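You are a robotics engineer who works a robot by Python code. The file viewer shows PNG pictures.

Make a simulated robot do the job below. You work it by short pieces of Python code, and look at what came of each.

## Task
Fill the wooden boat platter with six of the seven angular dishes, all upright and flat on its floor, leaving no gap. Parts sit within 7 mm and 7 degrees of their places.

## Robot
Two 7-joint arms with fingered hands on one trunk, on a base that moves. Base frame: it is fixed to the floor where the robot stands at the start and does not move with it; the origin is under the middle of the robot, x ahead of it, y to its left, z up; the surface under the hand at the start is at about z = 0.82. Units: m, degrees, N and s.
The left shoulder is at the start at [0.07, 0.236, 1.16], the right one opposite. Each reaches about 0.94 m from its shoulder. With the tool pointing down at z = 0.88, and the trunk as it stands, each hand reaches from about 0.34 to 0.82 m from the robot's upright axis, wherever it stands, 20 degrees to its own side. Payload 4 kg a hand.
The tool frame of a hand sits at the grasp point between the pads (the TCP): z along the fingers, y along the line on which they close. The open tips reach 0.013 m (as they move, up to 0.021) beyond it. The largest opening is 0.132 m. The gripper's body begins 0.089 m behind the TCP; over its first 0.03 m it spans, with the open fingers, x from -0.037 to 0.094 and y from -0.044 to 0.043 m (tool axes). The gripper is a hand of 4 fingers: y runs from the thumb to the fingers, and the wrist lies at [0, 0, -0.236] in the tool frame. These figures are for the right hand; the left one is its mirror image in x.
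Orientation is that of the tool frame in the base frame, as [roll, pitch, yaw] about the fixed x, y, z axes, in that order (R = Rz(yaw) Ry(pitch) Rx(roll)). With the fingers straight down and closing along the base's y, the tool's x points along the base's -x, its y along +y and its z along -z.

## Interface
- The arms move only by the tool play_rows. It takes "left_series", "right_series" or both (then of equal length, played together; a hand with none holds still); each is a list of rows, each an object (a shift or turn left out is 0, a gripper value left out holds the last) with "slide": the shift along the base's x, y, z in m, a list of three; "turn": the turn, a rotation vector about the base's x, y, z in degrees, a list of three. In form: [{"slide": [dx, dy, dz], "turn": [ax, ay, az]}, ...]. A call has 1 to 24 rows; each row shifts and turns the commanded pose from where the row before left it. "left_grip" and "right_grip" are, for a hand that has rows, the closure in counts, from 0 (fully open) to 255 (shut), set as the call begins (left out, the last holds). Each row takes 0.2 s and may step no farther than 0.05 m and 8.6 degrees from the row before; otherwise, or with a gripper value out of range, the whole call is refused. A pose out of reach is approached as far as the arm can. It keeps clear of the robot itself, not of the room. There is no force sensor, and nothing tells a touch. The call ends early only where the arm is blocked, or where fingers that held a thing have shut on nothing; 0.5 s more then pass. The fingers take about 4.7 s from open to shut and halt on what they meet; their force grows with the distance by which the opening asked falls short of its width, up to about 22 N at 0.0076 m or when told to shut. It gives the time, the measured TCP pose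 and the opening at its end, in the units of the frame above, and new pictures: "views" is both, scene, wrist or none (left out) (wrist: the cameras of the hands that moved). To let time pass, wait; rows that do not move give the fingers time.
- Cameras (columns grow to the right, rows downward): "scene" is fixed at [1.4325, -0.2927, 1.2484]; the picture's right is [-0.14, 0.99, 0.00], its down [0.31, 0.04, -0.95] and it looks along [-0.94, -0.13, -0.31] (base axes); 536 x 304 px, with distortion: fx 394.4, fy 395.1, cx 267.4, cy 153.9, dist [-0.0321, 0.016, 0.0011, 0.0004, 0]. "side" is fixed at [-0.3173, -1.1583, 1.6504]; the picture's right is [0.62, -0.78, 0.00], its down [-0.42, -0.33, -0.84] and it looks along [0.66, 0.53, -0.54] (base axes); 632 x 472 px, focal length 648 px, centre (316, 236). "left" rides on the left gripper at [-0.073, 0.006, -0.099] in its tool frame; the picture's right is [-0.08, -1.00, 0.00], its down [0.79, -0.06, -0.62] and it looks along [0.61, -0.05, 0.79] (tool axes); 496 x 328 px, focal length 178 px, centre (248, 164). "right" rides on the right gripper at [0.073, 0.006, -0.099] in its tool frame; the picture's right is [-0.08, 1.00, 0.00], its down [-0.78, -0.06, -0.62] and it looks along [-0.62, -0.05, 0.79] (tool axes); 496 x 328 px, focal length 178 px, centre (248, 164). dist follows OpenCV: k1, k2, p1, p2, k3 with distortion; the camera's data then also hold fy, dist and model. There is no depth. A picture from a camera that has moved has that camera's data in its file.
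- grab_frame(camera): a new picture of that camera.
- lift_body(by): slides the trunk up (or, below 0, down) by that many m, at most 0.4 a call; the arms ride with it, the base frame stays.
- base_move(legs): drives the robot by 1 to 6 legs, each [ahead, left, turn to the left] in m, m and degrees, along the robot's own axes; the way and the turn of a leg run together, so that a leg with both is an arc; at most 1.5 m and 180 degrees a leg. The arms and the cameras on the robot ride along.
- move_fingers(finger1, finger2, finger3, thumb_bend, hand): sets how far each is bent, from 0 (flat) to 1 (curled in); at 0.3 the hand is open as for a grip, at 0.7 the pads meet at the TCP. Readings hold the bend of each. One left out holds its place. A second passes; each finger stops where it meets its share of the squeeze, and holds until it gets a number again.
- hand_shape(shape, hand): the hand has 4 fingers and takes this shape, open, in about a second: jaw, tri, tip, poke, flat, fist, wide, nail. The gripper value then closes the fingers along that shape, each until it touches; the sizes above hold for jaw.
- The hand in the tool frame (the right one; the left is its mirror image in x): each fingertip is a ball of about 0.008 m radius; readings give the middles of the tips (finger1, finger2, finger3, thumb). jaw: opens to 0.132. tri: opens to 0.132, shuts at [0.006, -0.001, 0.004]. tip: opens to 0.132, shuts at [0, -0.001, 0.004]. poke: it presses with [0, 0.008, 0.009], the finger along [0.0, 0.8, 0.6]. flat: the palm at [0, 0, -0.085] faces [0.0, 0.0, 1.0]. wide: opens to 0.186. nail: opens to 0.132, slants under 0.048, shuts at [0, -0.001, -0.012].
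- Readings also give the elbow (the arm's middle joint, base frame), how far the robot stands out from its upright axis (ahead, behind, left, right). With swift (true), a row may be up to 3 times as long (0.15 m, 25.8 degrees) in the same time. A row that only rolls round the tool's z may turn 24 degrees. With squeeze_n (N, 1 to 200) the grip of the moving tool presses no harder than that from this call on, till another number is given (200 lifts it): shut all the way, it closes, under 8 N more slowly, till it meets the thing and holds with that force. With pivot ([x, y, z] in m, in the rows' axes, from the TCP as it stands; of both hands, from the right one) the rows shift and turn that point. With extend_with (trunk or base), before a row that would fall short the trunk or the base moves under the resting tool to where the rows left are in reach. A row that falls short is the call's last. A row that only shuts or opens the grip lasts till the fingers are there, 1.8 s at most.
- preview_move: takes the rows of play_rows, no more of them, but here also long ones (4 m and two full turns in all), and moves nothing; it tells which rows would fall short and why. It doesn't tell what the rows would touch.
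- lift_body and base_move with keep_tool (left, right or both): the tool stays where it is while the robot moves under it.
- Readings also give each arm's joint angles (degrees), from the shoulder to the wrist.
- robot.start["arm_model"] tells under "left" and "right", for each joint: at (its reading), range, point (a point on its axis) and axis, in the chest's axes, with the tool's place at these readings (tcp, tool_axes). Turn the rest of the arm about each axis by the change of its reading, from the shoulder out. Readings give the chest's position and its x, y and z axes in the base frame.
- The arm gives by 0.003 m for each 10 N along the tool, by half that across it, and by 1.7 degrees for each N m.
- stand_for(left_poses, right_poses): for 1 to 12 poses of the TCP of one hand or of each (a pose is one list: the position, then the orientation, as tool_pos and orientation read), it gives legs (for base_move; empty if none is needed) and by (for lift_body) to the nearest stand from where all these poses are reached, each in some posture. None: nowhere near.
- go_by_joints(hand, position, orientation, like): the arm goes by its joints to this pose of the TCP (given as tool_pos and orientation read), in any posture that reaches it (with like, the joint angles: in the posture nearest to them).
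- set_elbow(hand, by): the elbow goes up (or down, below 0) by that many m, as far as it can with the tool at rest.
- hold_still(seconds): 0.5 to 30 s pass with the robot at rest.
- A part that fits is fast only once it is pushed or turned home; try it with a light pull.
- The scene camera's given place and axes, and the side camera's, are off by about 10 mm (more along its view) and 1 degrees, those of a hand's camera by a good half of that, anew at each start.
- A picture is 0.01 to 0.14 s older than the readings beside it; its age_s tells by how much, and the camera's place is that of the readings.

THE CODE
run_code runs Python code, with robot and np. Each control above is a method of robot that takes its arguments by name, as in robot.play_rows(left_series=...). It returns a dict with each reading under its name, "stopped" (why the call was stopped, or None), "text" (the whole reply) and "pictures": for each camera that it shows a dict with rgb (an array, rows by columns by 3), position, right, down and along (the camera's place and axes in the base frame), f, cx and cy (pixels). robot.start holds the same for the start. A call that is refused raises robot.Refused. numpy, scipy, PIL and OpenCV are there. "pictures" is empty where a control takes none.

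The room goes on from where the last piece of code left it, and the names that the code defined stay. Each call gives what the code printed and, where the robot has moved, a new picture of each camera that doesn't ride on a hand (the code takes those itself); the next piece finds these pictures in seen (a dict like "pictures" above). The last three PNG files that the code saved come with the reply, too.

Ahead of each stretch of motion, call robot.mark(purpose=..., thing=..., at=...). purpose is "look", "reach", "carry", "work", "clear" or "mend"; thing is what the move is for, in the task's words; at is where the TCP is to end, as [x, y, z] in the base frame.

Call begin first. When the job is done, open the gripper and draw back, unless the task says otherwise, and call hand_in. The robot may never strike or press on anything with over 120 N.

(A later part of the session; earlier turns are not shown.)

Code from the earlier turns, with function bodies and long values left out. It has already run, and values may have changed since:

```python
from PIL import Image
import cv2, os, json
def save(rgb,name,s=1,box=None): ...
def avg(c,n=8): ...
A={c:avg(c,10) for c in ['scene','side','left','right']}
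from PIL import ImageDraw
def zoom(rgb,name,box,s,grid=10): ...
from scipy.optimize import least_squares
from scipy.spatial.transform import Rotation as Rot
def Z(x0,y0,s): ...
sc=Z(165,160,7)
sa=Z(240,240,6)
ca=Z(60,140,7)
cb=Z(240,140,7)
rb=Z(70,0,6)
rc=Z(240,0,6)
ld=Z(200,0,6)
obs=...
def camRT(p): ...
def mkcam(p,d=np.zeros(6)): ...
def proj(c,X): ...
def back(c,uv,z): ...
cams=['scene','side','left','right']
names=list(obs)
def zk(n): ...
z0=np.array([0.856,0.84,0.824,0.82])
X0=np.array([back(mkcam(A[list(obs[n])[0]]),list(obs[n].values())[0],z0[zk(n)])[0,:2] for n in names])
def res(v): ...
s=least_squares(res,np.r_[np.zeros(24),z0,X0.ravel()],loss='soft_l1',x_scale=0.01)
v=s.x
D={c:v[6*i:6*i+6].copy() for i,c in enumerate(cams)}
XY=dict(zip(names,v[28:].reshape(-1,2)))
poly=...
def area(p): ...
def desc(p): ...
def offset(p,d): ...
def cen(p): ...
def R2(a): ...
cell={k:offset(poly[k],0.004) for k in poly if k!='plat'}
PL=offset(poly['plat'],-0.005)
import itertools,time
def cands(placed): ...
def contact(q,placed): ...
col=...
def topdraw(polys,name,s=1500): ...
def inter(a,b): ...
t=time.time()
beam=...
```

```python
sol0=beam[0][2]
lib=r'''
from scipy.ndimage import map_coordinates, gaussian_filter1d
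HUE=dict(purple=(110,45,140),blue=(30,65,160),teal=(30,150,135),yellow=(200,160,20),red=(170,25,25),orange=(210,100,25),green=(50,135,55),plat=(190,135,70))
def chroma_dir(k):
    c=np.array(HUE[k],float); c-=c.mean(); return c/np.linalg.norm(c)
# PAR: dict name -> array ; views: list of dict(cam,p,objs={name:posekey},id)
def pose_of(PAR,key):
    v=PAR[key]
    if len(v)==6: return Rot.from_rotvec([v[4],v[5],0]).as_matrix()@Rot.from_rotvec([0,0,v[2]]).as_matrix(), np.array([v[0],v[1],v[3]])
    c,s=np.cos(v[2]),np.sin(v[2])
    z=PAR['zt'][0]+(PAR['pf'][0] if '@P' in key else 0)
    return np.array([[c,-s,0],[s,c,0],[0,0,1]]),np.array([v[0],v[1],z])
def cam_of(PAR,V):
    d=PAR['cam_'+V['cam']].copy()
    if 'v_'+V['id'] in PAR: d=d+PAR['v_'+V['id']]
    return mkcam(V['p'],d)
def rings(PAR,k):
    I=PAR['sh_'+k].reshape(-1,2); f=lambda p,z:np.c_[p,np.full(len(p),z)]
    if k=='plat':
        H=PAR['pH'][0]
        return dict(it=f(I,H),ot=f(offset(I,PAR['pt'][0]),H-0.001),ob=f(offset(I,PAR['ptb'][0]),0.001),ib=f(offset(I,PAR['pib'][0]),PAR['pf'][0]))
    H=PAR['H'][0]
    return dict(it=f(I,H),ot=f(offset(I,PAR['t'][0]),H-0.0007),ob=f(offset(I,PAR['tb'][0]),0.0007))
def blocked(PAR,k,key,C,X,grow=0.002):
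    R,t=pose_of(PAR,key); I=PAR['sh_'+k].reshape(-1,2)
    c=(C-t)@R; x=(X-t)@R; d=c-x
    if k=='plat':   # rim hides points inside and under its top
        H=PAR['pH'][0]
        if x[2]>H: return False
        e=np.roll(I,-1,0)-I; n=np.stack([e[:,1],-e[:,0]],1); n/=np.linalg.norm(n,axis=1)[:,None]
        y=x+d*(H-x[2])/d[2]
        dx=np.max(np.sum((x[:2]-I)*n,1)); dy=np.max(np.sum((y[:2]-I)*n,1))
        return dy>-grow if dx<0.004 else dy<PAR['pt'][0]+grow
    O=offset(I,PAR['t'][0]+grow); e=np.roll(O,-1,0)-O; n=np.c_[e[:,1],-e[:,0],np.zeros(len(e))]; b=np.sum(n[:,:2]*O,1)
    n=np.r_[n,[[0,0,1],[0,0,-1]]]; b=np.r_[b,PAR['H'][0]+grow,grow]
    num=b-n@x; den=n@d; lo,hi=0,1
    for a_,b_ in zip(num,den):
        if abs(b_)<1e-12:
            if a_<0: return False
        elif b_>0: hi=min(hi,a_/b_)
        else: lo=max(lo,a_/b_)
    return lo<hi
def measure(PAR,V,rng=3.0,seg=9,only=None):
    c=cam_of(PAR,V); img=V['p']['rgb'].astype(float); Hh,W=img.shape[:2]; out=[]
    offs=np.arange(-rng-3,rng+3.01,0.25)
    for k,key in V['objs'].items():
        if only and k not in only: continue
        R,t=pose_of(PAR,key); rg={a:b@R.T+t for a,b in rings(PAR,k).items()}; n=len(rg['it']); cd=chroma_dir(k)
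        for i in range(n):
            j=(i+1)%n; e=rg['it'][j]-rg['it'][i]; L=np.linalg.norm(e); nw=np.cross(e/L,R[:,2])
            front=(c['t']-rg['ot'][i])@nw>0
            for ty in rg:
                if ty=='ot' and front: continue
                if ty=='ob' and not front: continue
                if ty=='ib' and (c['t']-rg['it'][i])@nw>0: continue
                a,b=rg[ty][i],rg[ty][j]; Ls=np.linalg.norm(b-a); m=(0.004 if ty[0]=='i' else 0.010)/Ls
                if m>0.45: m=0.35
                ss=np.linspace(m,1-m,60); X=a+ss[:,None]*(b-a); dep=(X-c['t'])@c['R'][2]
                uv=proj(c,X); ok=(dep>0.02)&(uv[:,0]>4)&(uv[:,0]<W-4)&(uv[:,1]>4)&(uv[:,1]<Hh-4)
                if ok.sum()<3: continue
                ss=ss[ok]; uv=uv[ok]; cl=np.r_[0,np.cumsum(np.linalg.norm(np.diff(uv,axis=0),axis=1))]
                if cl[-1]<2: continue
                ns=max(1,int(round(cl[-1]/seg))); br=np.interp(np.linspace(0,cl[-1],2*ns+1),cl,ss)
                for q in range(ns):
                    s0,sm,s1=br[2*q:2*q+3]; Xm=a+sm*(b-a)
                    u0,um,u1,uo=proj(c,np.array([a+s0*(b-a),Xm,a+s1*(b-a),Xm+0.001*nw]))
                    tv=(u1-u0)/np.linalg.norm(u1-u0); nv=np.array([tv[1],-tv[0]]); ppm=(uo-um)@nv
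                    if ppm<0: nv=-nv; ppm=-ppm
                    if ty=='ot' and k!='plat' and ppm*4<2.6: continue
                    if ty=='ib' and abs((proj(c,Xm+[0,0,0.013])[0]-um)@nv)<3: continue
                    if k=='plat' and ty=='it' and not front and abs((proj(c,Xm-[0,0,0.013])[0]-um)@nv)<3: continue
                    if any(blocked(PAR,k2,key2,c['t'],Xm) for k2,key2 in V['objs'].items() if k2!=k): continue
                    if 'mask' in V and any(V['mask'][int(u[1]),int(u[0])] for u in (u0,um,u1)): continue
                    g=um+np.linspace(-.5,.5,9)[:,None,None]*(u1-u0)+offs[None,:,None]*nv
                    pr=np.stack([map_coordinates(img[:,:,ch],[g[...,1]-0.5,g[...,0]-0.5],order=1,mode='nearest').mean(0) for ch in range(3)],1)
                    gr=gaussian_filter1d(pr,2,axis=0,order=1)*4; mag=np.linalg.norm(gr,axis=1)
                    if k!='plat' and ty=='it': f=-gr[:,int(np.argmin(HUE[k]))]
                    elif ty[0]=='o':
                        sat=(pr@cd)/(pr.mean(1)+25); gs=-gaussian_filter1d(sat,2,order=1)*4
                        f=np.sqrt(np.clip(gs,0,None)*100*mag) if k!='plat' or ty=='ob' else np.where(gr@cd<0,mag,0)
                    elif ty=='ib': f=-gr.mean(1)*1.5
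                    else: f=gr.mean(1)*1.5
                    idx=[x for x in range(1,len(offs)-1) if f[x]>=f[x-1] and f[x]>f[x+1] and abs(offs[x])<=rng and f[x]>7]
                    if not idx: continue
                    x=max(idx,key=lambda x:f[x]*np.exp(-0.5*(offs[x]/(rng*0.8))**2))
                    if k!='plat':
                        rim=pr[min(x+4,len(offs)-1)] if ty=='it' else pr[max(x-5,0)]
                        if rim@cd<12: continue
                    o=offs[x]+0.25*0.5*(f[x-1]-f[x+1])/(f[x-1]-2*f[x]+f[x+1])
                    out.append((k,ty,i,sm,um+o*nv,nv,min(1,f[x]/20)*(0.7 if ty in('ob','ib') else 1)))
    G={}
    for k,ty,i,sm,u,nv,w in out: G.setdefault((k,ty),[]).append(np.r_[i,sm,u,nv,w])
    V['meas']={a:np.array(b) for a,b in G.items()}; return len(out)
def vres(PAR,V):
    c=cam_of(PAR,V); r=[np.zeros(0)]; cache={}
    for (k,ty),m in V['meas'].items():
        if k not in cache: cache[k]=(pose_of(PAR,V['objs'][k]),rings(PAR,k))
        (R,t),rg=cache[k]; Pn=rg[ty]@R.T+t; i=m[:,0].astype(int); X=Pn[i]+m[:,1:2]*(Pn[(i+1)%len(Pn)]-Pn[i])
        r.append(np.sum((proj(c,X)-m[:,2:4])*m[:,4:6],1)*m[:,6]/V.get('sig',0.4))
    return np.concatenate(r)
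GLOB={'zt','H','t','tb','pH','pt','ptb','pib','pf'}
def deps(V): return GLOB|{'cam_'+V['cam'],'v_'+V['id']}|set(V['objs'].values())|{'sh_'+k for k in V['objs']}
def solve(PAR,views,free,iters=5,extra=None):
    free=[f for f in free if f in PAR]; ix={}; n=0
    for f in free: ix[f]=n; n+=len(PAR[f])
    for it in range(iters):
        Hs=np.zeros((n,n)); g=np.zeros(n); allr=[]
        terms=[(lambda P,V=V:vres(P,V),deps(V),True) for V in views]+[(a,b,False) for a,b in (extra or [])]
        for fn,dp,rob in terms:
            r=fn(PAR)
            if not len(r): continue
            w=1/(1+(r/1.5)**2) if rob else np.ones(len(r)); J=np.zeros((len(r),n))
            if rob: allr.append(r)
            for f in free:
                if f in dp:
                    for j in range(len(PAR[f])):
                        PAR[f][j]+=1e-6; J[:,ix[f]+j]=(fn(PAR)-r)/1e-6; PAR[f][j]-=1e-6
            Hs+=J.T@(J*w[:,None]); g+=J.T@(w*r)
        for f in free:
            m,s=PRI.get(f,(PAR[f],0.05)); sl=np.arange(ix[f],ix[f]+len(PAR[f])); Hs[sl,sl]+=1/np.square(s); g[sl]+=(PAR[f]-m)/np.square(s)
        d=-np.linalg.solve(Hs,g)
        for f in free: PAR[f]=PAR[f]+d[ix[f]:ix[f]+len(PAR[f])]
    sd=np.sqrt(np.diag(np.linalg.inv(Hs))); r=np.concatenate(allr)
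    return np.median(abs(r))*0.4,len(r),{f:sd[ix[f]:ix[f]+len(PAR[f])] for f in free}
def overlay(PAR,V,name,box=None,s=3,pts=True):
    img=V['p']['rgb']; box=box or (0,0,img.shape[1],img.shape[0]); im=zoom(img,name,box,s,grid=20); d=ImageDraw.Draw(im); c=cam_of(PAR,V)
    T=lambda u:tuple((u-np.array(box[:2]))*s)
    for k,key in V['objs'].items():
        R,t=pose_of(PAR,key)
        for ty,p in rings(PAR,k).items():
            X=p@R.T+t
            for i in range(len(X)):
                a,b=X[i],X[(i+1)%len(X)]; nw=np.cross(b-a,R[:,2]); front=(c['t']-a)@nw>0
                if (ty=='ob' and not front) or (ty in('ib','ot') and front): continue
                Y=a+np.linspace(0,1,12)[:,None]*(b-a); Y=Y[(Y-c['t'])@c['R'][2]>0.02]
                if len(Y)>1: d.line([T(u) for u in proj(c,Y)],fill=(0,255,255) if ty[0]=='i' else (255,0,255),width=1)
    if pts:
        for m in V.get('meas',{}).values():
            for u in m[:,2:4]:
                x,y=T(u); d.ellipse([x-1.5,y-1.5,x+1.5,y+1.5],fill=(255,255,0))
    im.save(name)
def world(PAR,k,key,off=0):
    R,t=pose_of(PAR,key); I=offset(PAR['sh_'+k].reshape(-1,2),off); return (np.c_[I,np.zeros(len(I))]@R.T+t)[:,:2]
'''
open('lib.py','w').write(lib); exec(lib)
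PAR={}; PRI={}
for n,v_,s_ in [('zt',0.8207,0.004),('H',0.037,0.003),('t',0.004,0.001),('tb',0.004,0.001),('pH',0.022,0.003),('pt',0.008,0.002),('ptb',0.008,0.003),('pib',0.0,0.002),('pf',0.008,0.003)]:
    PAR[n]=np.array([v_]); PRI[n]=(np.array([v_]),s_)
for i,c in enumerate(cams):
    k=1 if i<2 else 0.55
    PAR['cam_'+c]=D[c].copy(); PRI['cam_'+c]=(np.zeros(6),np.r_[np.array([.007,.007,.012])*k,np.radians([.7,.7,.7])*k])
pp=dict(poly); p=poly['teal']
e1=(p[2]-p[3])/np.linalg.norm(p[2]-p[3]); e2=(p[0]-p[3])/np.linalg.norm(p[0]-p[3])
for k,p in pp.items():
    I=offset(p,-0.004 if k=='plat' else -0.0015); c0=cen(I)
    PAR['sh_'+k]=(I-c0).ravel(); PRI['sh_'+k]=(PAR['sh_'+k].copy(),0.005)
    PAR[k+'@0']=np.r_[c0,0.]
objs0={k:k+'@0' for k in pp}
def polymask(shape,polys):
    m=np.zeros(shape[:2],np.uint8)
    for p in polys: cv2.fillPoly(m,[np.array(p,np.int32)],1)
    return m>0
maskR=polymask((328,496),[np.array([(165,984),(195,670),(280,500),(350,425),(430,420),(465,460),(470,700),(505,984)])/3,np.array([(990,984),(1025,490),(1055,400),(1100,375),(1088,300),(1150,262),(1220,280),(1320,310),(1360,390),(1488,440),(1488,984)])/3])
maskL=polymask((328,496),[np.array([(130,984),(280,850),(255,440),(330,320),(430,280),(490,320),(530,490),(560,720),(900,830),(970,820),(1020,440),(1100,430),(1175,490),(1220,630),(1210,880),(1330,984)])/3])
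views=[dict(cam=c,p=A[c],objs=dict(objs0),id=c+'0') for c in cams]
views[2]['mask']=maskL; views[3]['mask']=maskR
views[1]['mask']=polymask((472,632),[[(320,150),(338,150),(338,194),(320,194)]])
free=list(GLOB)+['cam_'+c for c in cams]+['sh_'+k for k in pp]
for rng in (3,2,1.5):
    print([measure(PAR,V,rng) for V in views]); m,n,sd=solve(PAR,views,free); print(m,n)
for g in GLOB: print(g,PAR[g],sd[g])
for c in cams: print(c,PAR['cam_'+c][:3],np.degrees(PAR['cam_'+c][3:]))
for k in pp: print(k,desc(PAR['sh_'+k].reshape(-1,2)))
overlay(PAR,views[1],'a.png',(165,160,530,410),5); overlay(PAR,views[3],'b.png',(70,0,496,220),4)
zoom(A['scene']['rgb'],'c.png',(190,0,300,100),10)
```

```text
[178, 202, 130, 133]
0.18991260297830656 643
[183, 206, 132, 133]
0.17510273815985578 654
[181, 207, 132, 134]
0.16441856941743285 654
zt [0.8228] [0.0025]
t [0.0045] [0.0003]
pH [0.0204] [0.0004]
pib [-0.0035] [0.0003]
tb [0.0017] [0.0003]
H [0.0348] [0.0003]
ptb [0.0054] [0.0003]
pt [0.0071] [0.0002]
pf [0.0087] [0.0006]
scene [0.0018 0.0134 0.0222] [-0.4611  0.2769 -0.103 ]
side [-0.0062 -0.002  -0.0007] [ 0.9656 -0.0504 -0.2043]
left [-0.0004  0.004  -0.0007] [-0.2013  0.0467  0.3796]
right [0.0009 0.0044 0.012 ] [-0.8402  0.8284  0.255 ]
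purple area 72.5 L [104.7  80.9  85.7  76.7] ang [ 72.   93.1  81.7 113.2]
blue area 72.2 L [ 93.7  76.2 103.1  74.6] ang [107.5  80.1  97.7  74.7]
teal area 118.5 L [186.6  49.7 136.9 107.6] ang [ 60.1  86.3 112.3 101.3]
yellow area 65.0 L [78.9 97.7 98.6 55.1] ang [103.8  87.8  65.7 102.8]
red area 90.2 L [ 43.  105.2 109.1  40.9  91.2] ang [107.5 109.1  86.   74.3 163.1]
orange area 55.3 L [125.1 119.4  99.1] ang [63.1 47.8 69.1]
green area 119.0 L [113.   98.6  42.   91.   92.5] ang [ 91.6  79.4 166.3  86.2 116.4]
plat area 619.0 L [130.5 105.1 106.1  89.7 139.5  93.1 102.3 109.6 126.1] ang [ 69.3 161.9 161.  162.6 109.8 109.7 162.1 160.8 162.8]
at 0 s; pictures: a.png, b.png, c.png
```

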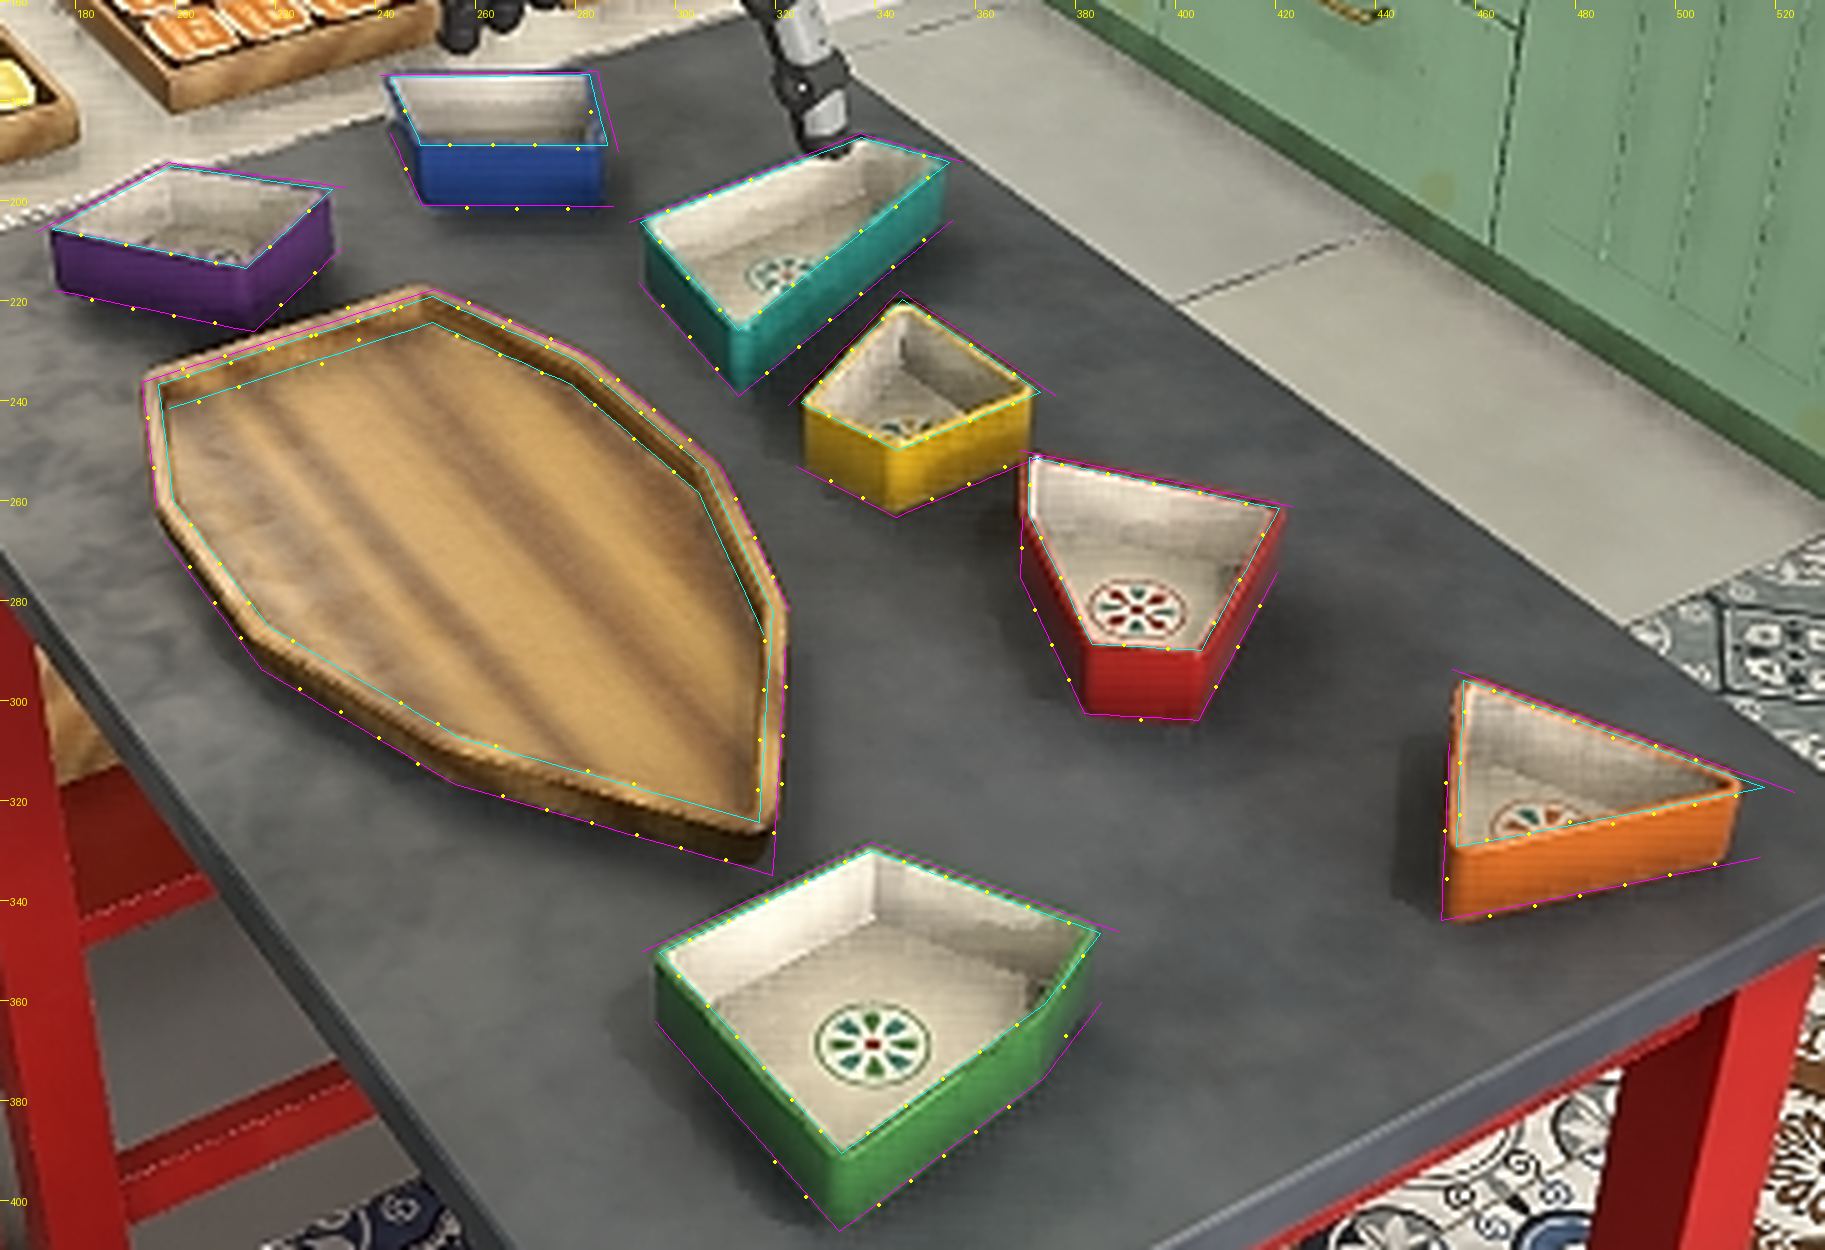

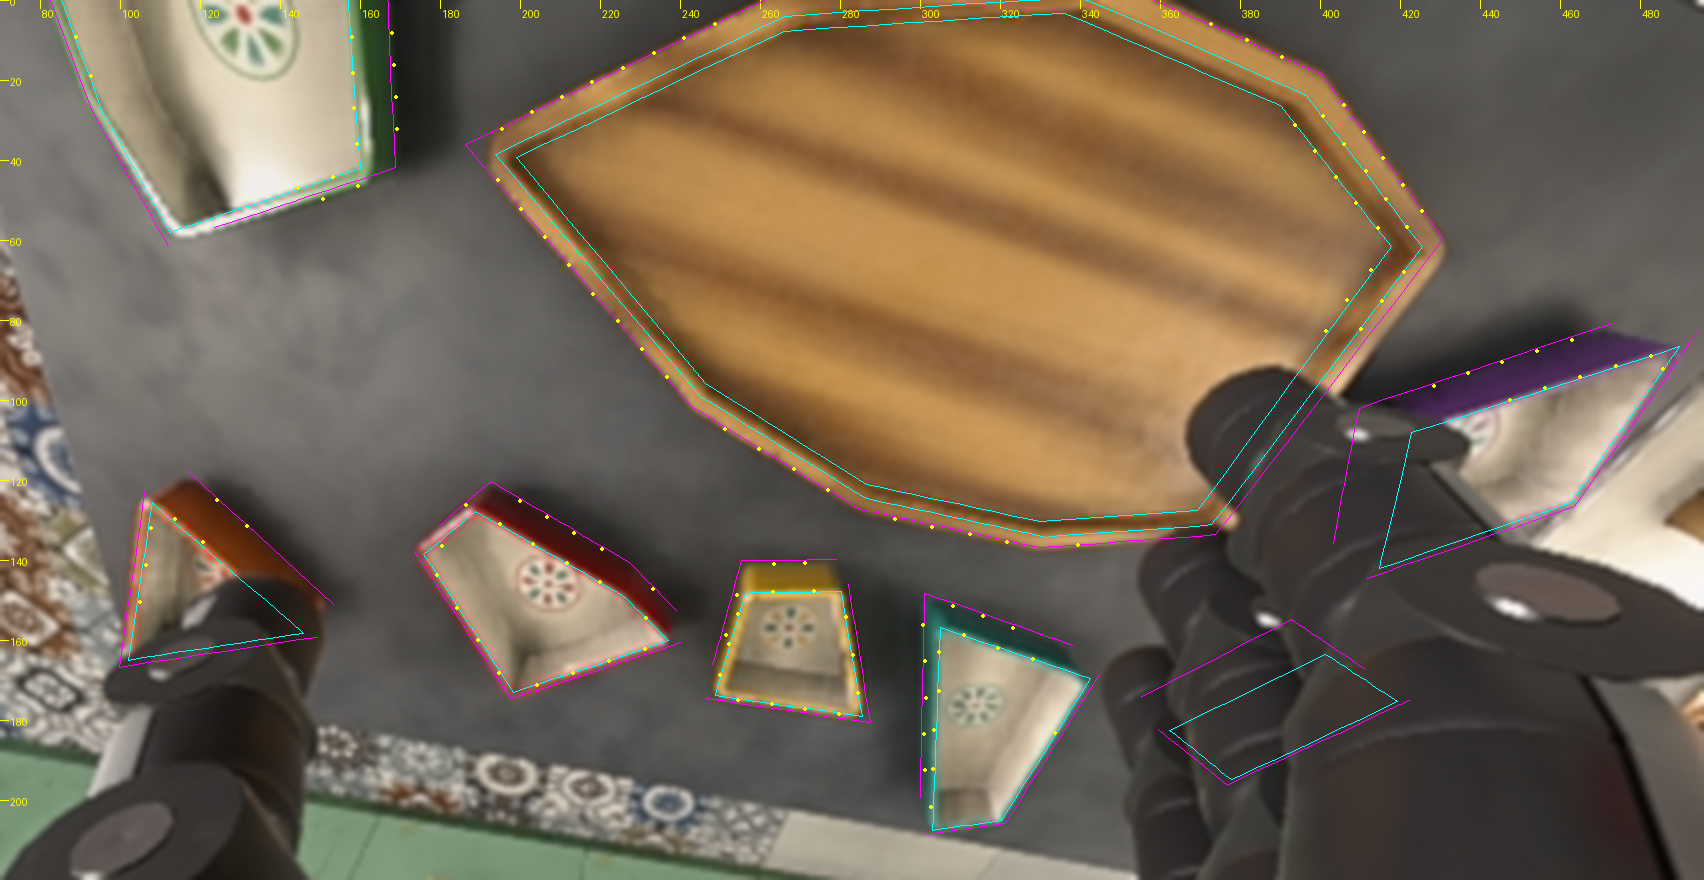

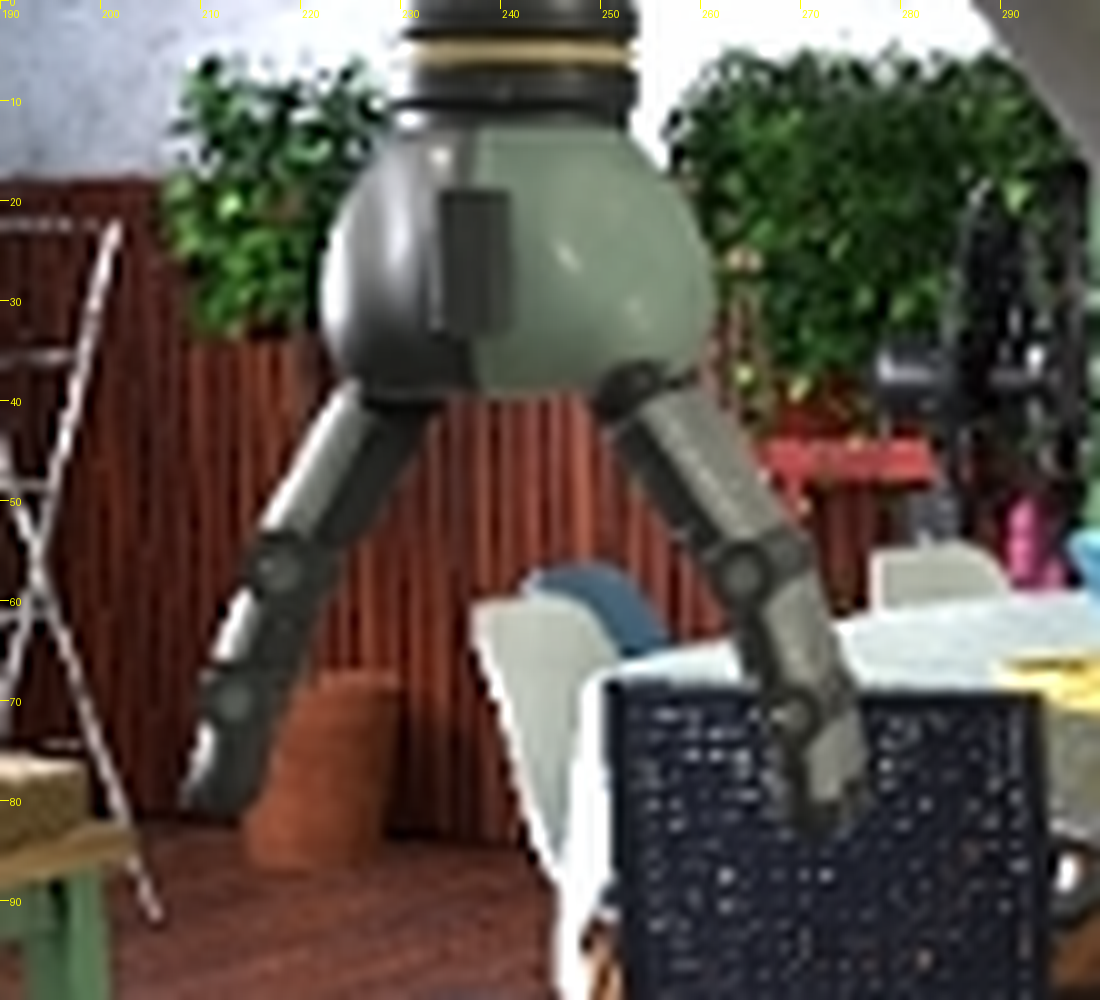

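```python
LU=np.array([0.299,0.587,0.114])
def gray(rgb): return np.repeat((rgb@LU)[:,:,None],3,2)
zoom(gray(A['left']['rgb']),'a.png',(250,0,496,150),7)
zoom(gray(A['side']['rgb']),'b.png',(280,210,520,410),7)
zoom(A['side']['rgb'],'c.png',(280,175,380,270),12)
for i in range(3):
    r=robot.grab_frame(camera='right'); print(r['text'][:300], r['pictures']['right']['position'])
```

```text
taken [ 0.3896 -0.483   1.2125]
taken [ 0.3896 -0.483   1.2125]
taken [ 0.3896 -0.483   1.2125]
at 0 s; pictures: a.png, b.png, c.png
```

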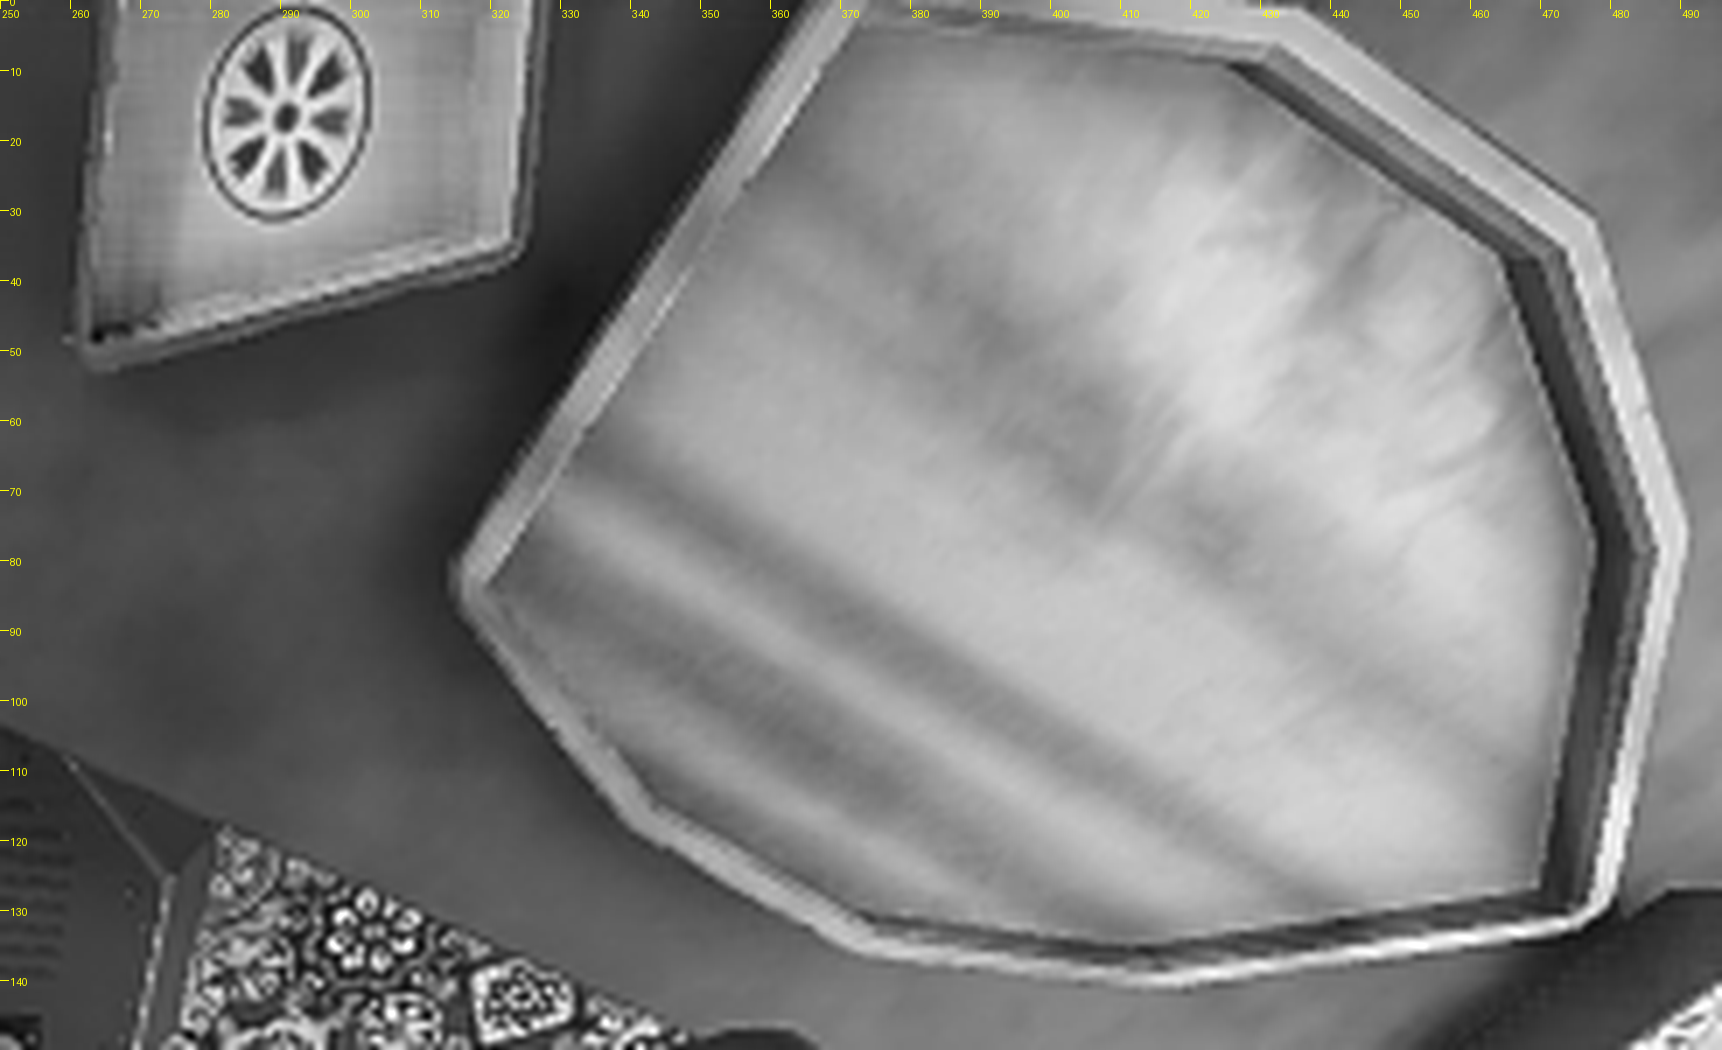

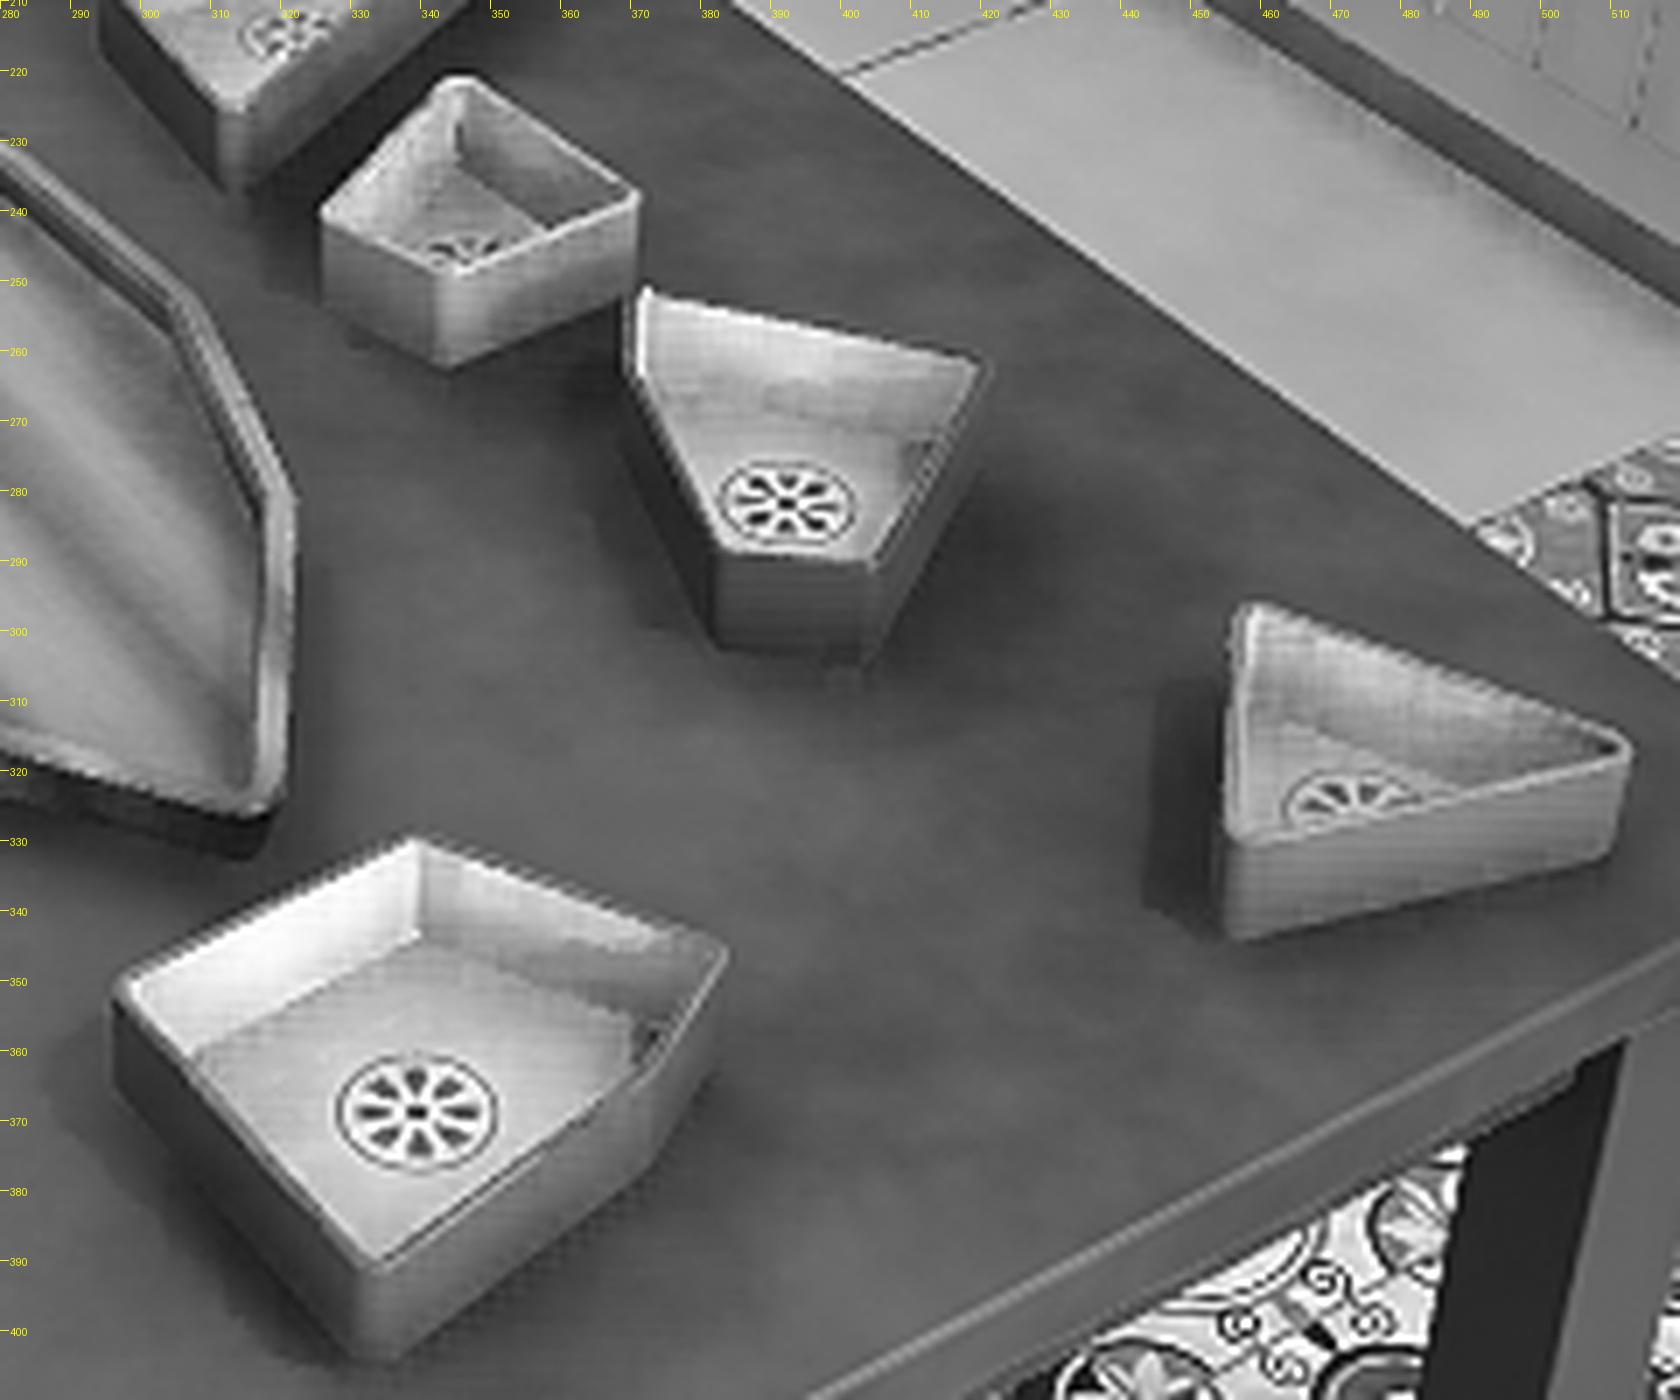

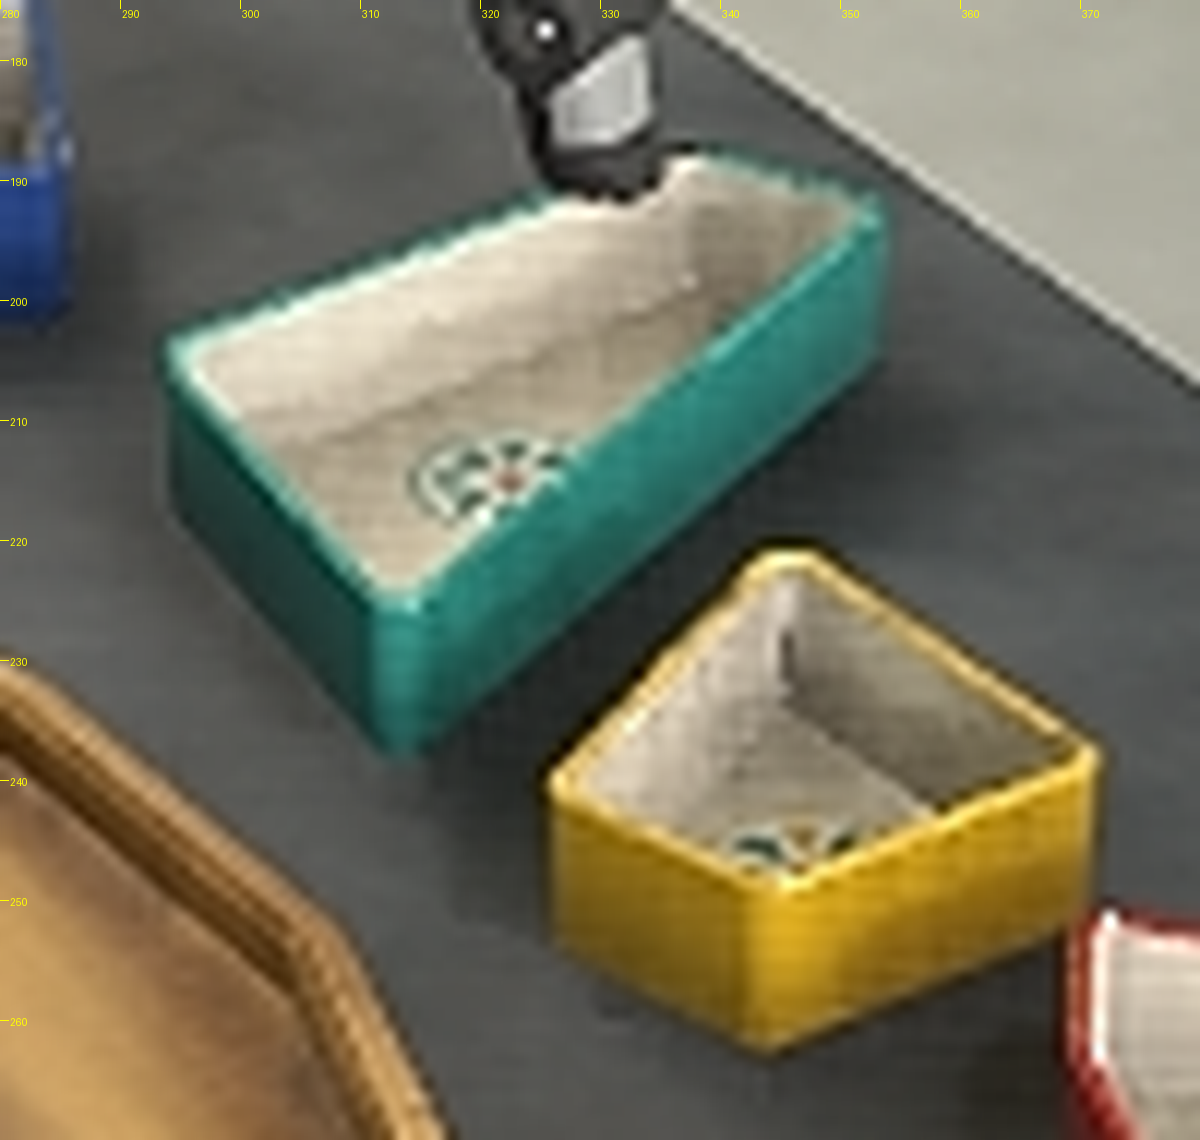

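```python
old=lib[lib.index("                    gr=gaussian_filter1d"):lib.index("    G={}")]
new='''                    gr=gaussian_filter1d(pr,1.5,axis=0,order=1)*4; gl=gr@LU; wq=1.0; light=k in('yellow','orange')
                    sat=(pr@cd)/(pr.mean(1)+25); gs=gaussian_filter1d(sat,2,order=1)*4*100; gc=gr@cd
                    if k=='plat':
                        fs=[(-gl,6,1)] if ty in('ot','ib') else [(gl,8,0.6)] if ty=='it' else [(np.sqrt(np.clip(-gs,0,None)*abs(gl)),4,0.5)]
                    elif ty=='it':
                        fs=[(np.where(gc>6,abs(gl),0),12,0.7)] if light else [(-gl,10,1)]
                        if front or ppm*4>3.5: fs.append((gc,12,0.4))
                    else:
                        fs=[(np.where(gs<-2,abs(gl),0),8,1)]
                        if ty=='ob' or ppm*4>3.5: fs.append((-gc,5,0.4))
                    idx=[]
                    for f,th,wq in fs:
                        idx=[x for x in range(1,len(offs)-1) if f[x]>=f[x-1] and f[x]>f[x+1] and f[x-1]>0 and f[x+1]>0 and abs(offs[x])<=rng and f[x]>th]
                        if idx: break
                    if not idx: continue
                    x=max(idx,key=lambda x:f[x]*np.exp(-0.5*(offs[x]/(rng*0.8))**2))
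                    if k!='plat':
                        rim=pr[min(x+5,len(offs)-1)] if ty=='it' else pr[max(x-5,0)]
                        if rim@cd<8 or rim.min()>190: continue
                    o=offs[x]+0.25*0.5*(f[x-1]-f[x+1])/(f[x-1]-2*f[x]+f[x+1])
                    out.append((k,ty,i,sm,um+o*nv,nv,wq*min(1,f[x]/15)*(0.7 if ty=='ob' else 1)))
'''
lib=lib.replace(old,new).replace("if ty=='ot' and k!='plat' and ppm*4<2.6: continue","if ty=='ot' and k not in('plat','yellow','orange') and ppm*4<2.6: continue")
open('lib.py','w').write(lib); exec(lib)
# adjacency: (dish, edge) -> (other, edge)
ADJ=[('red',0,'plat',4),('red',4,'plat',3),('red',3,'plat',2),('blue',3,'plat',4),('blue',0,'plat',5),('green',1,'plat',6),('green',2,'plat',7),('yellow',3,'plat',2),('teal',3,'plat',1),('teal',1,'plat',7),('orange',2,'plat',0),('orange',1,'plat',8),
('red',1,'blue',2),('yellow',0,'red',2),('green',0,'red',2),('blue',1,'green',0),('yellow',1,'green',4),('yellow',2,'teal',0),('green',3,'teal',0),('orange',0,'teal',2)]
six=['red','blue','teal','green','yellow','orange']
def fit2(a,b):
    ca_,cb_=a.mean(0),b.mean(0); M=(b-cb_).T@(a-ca_); th=np.arctan2(M[1,0]-M[0,1],M[0,0]+M[1,1]); return np.r_[cb_-R2(th)@ca_,th]
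for k in six: PAR[k+'@T']=fit2(PAR['sh_'+k].reshape(-1,2),sol0[k]-PAR['plat@0'][:2])
PAR['gd']=np.array([0.011]); PAR['gp']=np.array([0.009])
def tp(P,k):
    I=P['sh_'+k].reshape(-1,2)
    return I if k=='plat' else I@R2(P[k+'@T'][2]).T+P[k+'@T'][:2]
def tile(P):
    Q={k:tp(P,k) for k in six+['plat']}; r=[]
    for a,i,b,j in ADJ:
        p=Q[a][[i,(i+1)%len(Q[a])]]; q0,q1=Q[b][j],Q[b][(j+1)%len(Q[b])]; e=(q1-q0)/np.linalg.norm(q1-q0); d=(p-q0)@np.array([e[1],-e[0]])
        r+=list((-d-P['gp'][0]) if b=='plat' else (d-P['gd'][0]))
    p=Q['plat']; ax=(p[4]+p[5])/2-p[0]; ax/=np.linalg.norm(ax); m=2*np.outer((p-p[0])@ax,ax)-(p-p[0])+p[0]
    for i in range(5):
        e=p[i+1]-p[i]; n=np.array([e[1],-e[0]])/np.linalg.norm(e); r+=[(m[(9-i)%9]-p[i])@n,(m[8-i]-p[i])@n]
    return np.array(r)/0.0003
EX=[(tile,{'gd','gp'}|{'sh_'+k for k in pp}|{k+'@T' for k in six})]
free=list(GLOB)+['cam_'+c for c in cams]+['sh_'+k for k in pp]+['gd','gp']+[k+'@T' for k in six]
for c in('left','right'):
    PAR['v_'+c+'0']=np.zeros(6); PRI['v_'+c+'0']=(np.zeros(6),np.r_[[0.0007]*3,np.radians([0.12]*3)]); free.append('v_'+c+'0')
for rng in (2.5,2,1.5,1.5):
    print([measure(PAR,V,rng) for V in views]); m,n,sd=solve(PAR,views,free,extra=EX); print(m,n)
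for g in list(GLOB)+['gd','gp']: print(g,PAR[g],sd[g])
for c in cams: print(c,PAR['cam_'+c][:3],np.degrees(PAR['cam_'+c][3:]))
for k in pp: print(k,desc(PAR['sh_'+k].reshape(-1,2)))
print(np.round(tile(PAR)*0.3,1))
for k in six: print(k,PAR[k+'@0'],PAR[k+'@T'][:2]+PAR['plat@0'][:2],np.degrees(PAR[k+'@T'][2]))
overlay(PAR,views[1],'a.png',(165,160,530,410),5); overlay(PAR,views[0],'b.png',(60,140,460,290),4); overlay(PAR,views[2],'c.png',(250,0,496,190),6)
```

```text
[184, 207, 129, 140]
0.14949044354476024 660
[184, 199, 131, 136]
0.1497414756896606 650
[184, 198, 130, 135]
0.1437257448489399 647
[183, 198, 130, 135]
0.1446491652102507 646
zt [0.8201] [0.0025]
t [0.0043] [0.0003]
pH [0.023] [0.0005]
pib [-0.0022] [0.0003]
tb [0.0015] [0.0003]
H [0.0362] [0.0004]
ptb [0.0046] [0.0006]
pt [0.0073] [0.0002]
pf [0.009] [0.0006]
gd [0.0078] [0.0008]
gp [0.0065] [0.0007]
scene [-0.0006  0.009   0.0218] [-0.0895  0.1257 -0.0589]
side [-0.0057 -0.0029 -0.0013] [ 1.0353 -0.0685 -0.2207]
left [-0.0009  0.0051 -0.0029] [-0.1745  0.1284  0.5374]
right [-0.0007  0.0042  0.0132] [-0.8003  0.589   0.1788]
purple area 72.5 L [105.3  80.4  87.6  75.3] ang [ 72.2  93.5  80.9 113.4]
blue area 70.0 L [ 87.3  75.4 103.8  75.4] ang [109.8  83.1  94.7  72.4]
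teal area 118.1 L [186.1  49.2 134.2 110.4] ang [ 58.2  88.4 111.  102.3]
yellow area 53.7 L [74.  88.4 94.3 45.7] ang [105.1  88.3  63.7 102.9]
red area 91.1 L [ 43.9 105.6 110.3  41.1  89.3] ang [109.7 107.6  85.3  75.  162.4]
orange area 50.8 L [119.  109.9  98.9] ang [59.7 51.  69.3]
green area 117.5 L [112.9  94.5  45.8  85.6  92.6] ang [ 91.7  79.3 161.2  91.4 116.3]
plat area 619.0 L [131.  103.9 102.9  94.7 136.8  95.  102.3 104.5 130.6] ang [ 69.4 162.  161.2 162.4 109.7 109.8 162.4 161.2 162. ]
[-0.  -0.   0.1  0.  -0.  -0.  -0.  -0.1  0.1  0.   0.   0.   0.  -0.   0.1  0.1 -0.1 -0.  -0.1 -0.  -0.1  0.  -0.  -0.   0.   0.1  0.  -0.   0.
  0.  -0.  -0.1  0.1  0.1  0.  -0.  -0.1 -0.1  0.  -0.1  0.   0.  -0.1 -0.   0.   0.1 -0.  -0.  -0.   0. ]
red [ 0.6233 -0.6101  0.    ] [ 0.5576 -0.2821] -140.14587708765887
blue [ 0.7434 -0.1455  0.    ] [ 0.4841 -0.2394] -76.53030762396033
teal [ 0.7465 -0.3301  0.    ] [ 0.4654 -0.4451] 171.54549541748298
green [ 0.3549 -0.6726  0.    ] [ 0.4384 -0.3419] -103.69454966048693
yellow [ 0.6672 -0.4606  0.    ] [ 0.5338 -0.3759] 164.80642871345063
orange [ 0.6018 -0.8067  0.    ] [ 0.4279 -0.515 ] -169.44516640698487
at 0 s; pictures: a.png, b.png, c.png
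```

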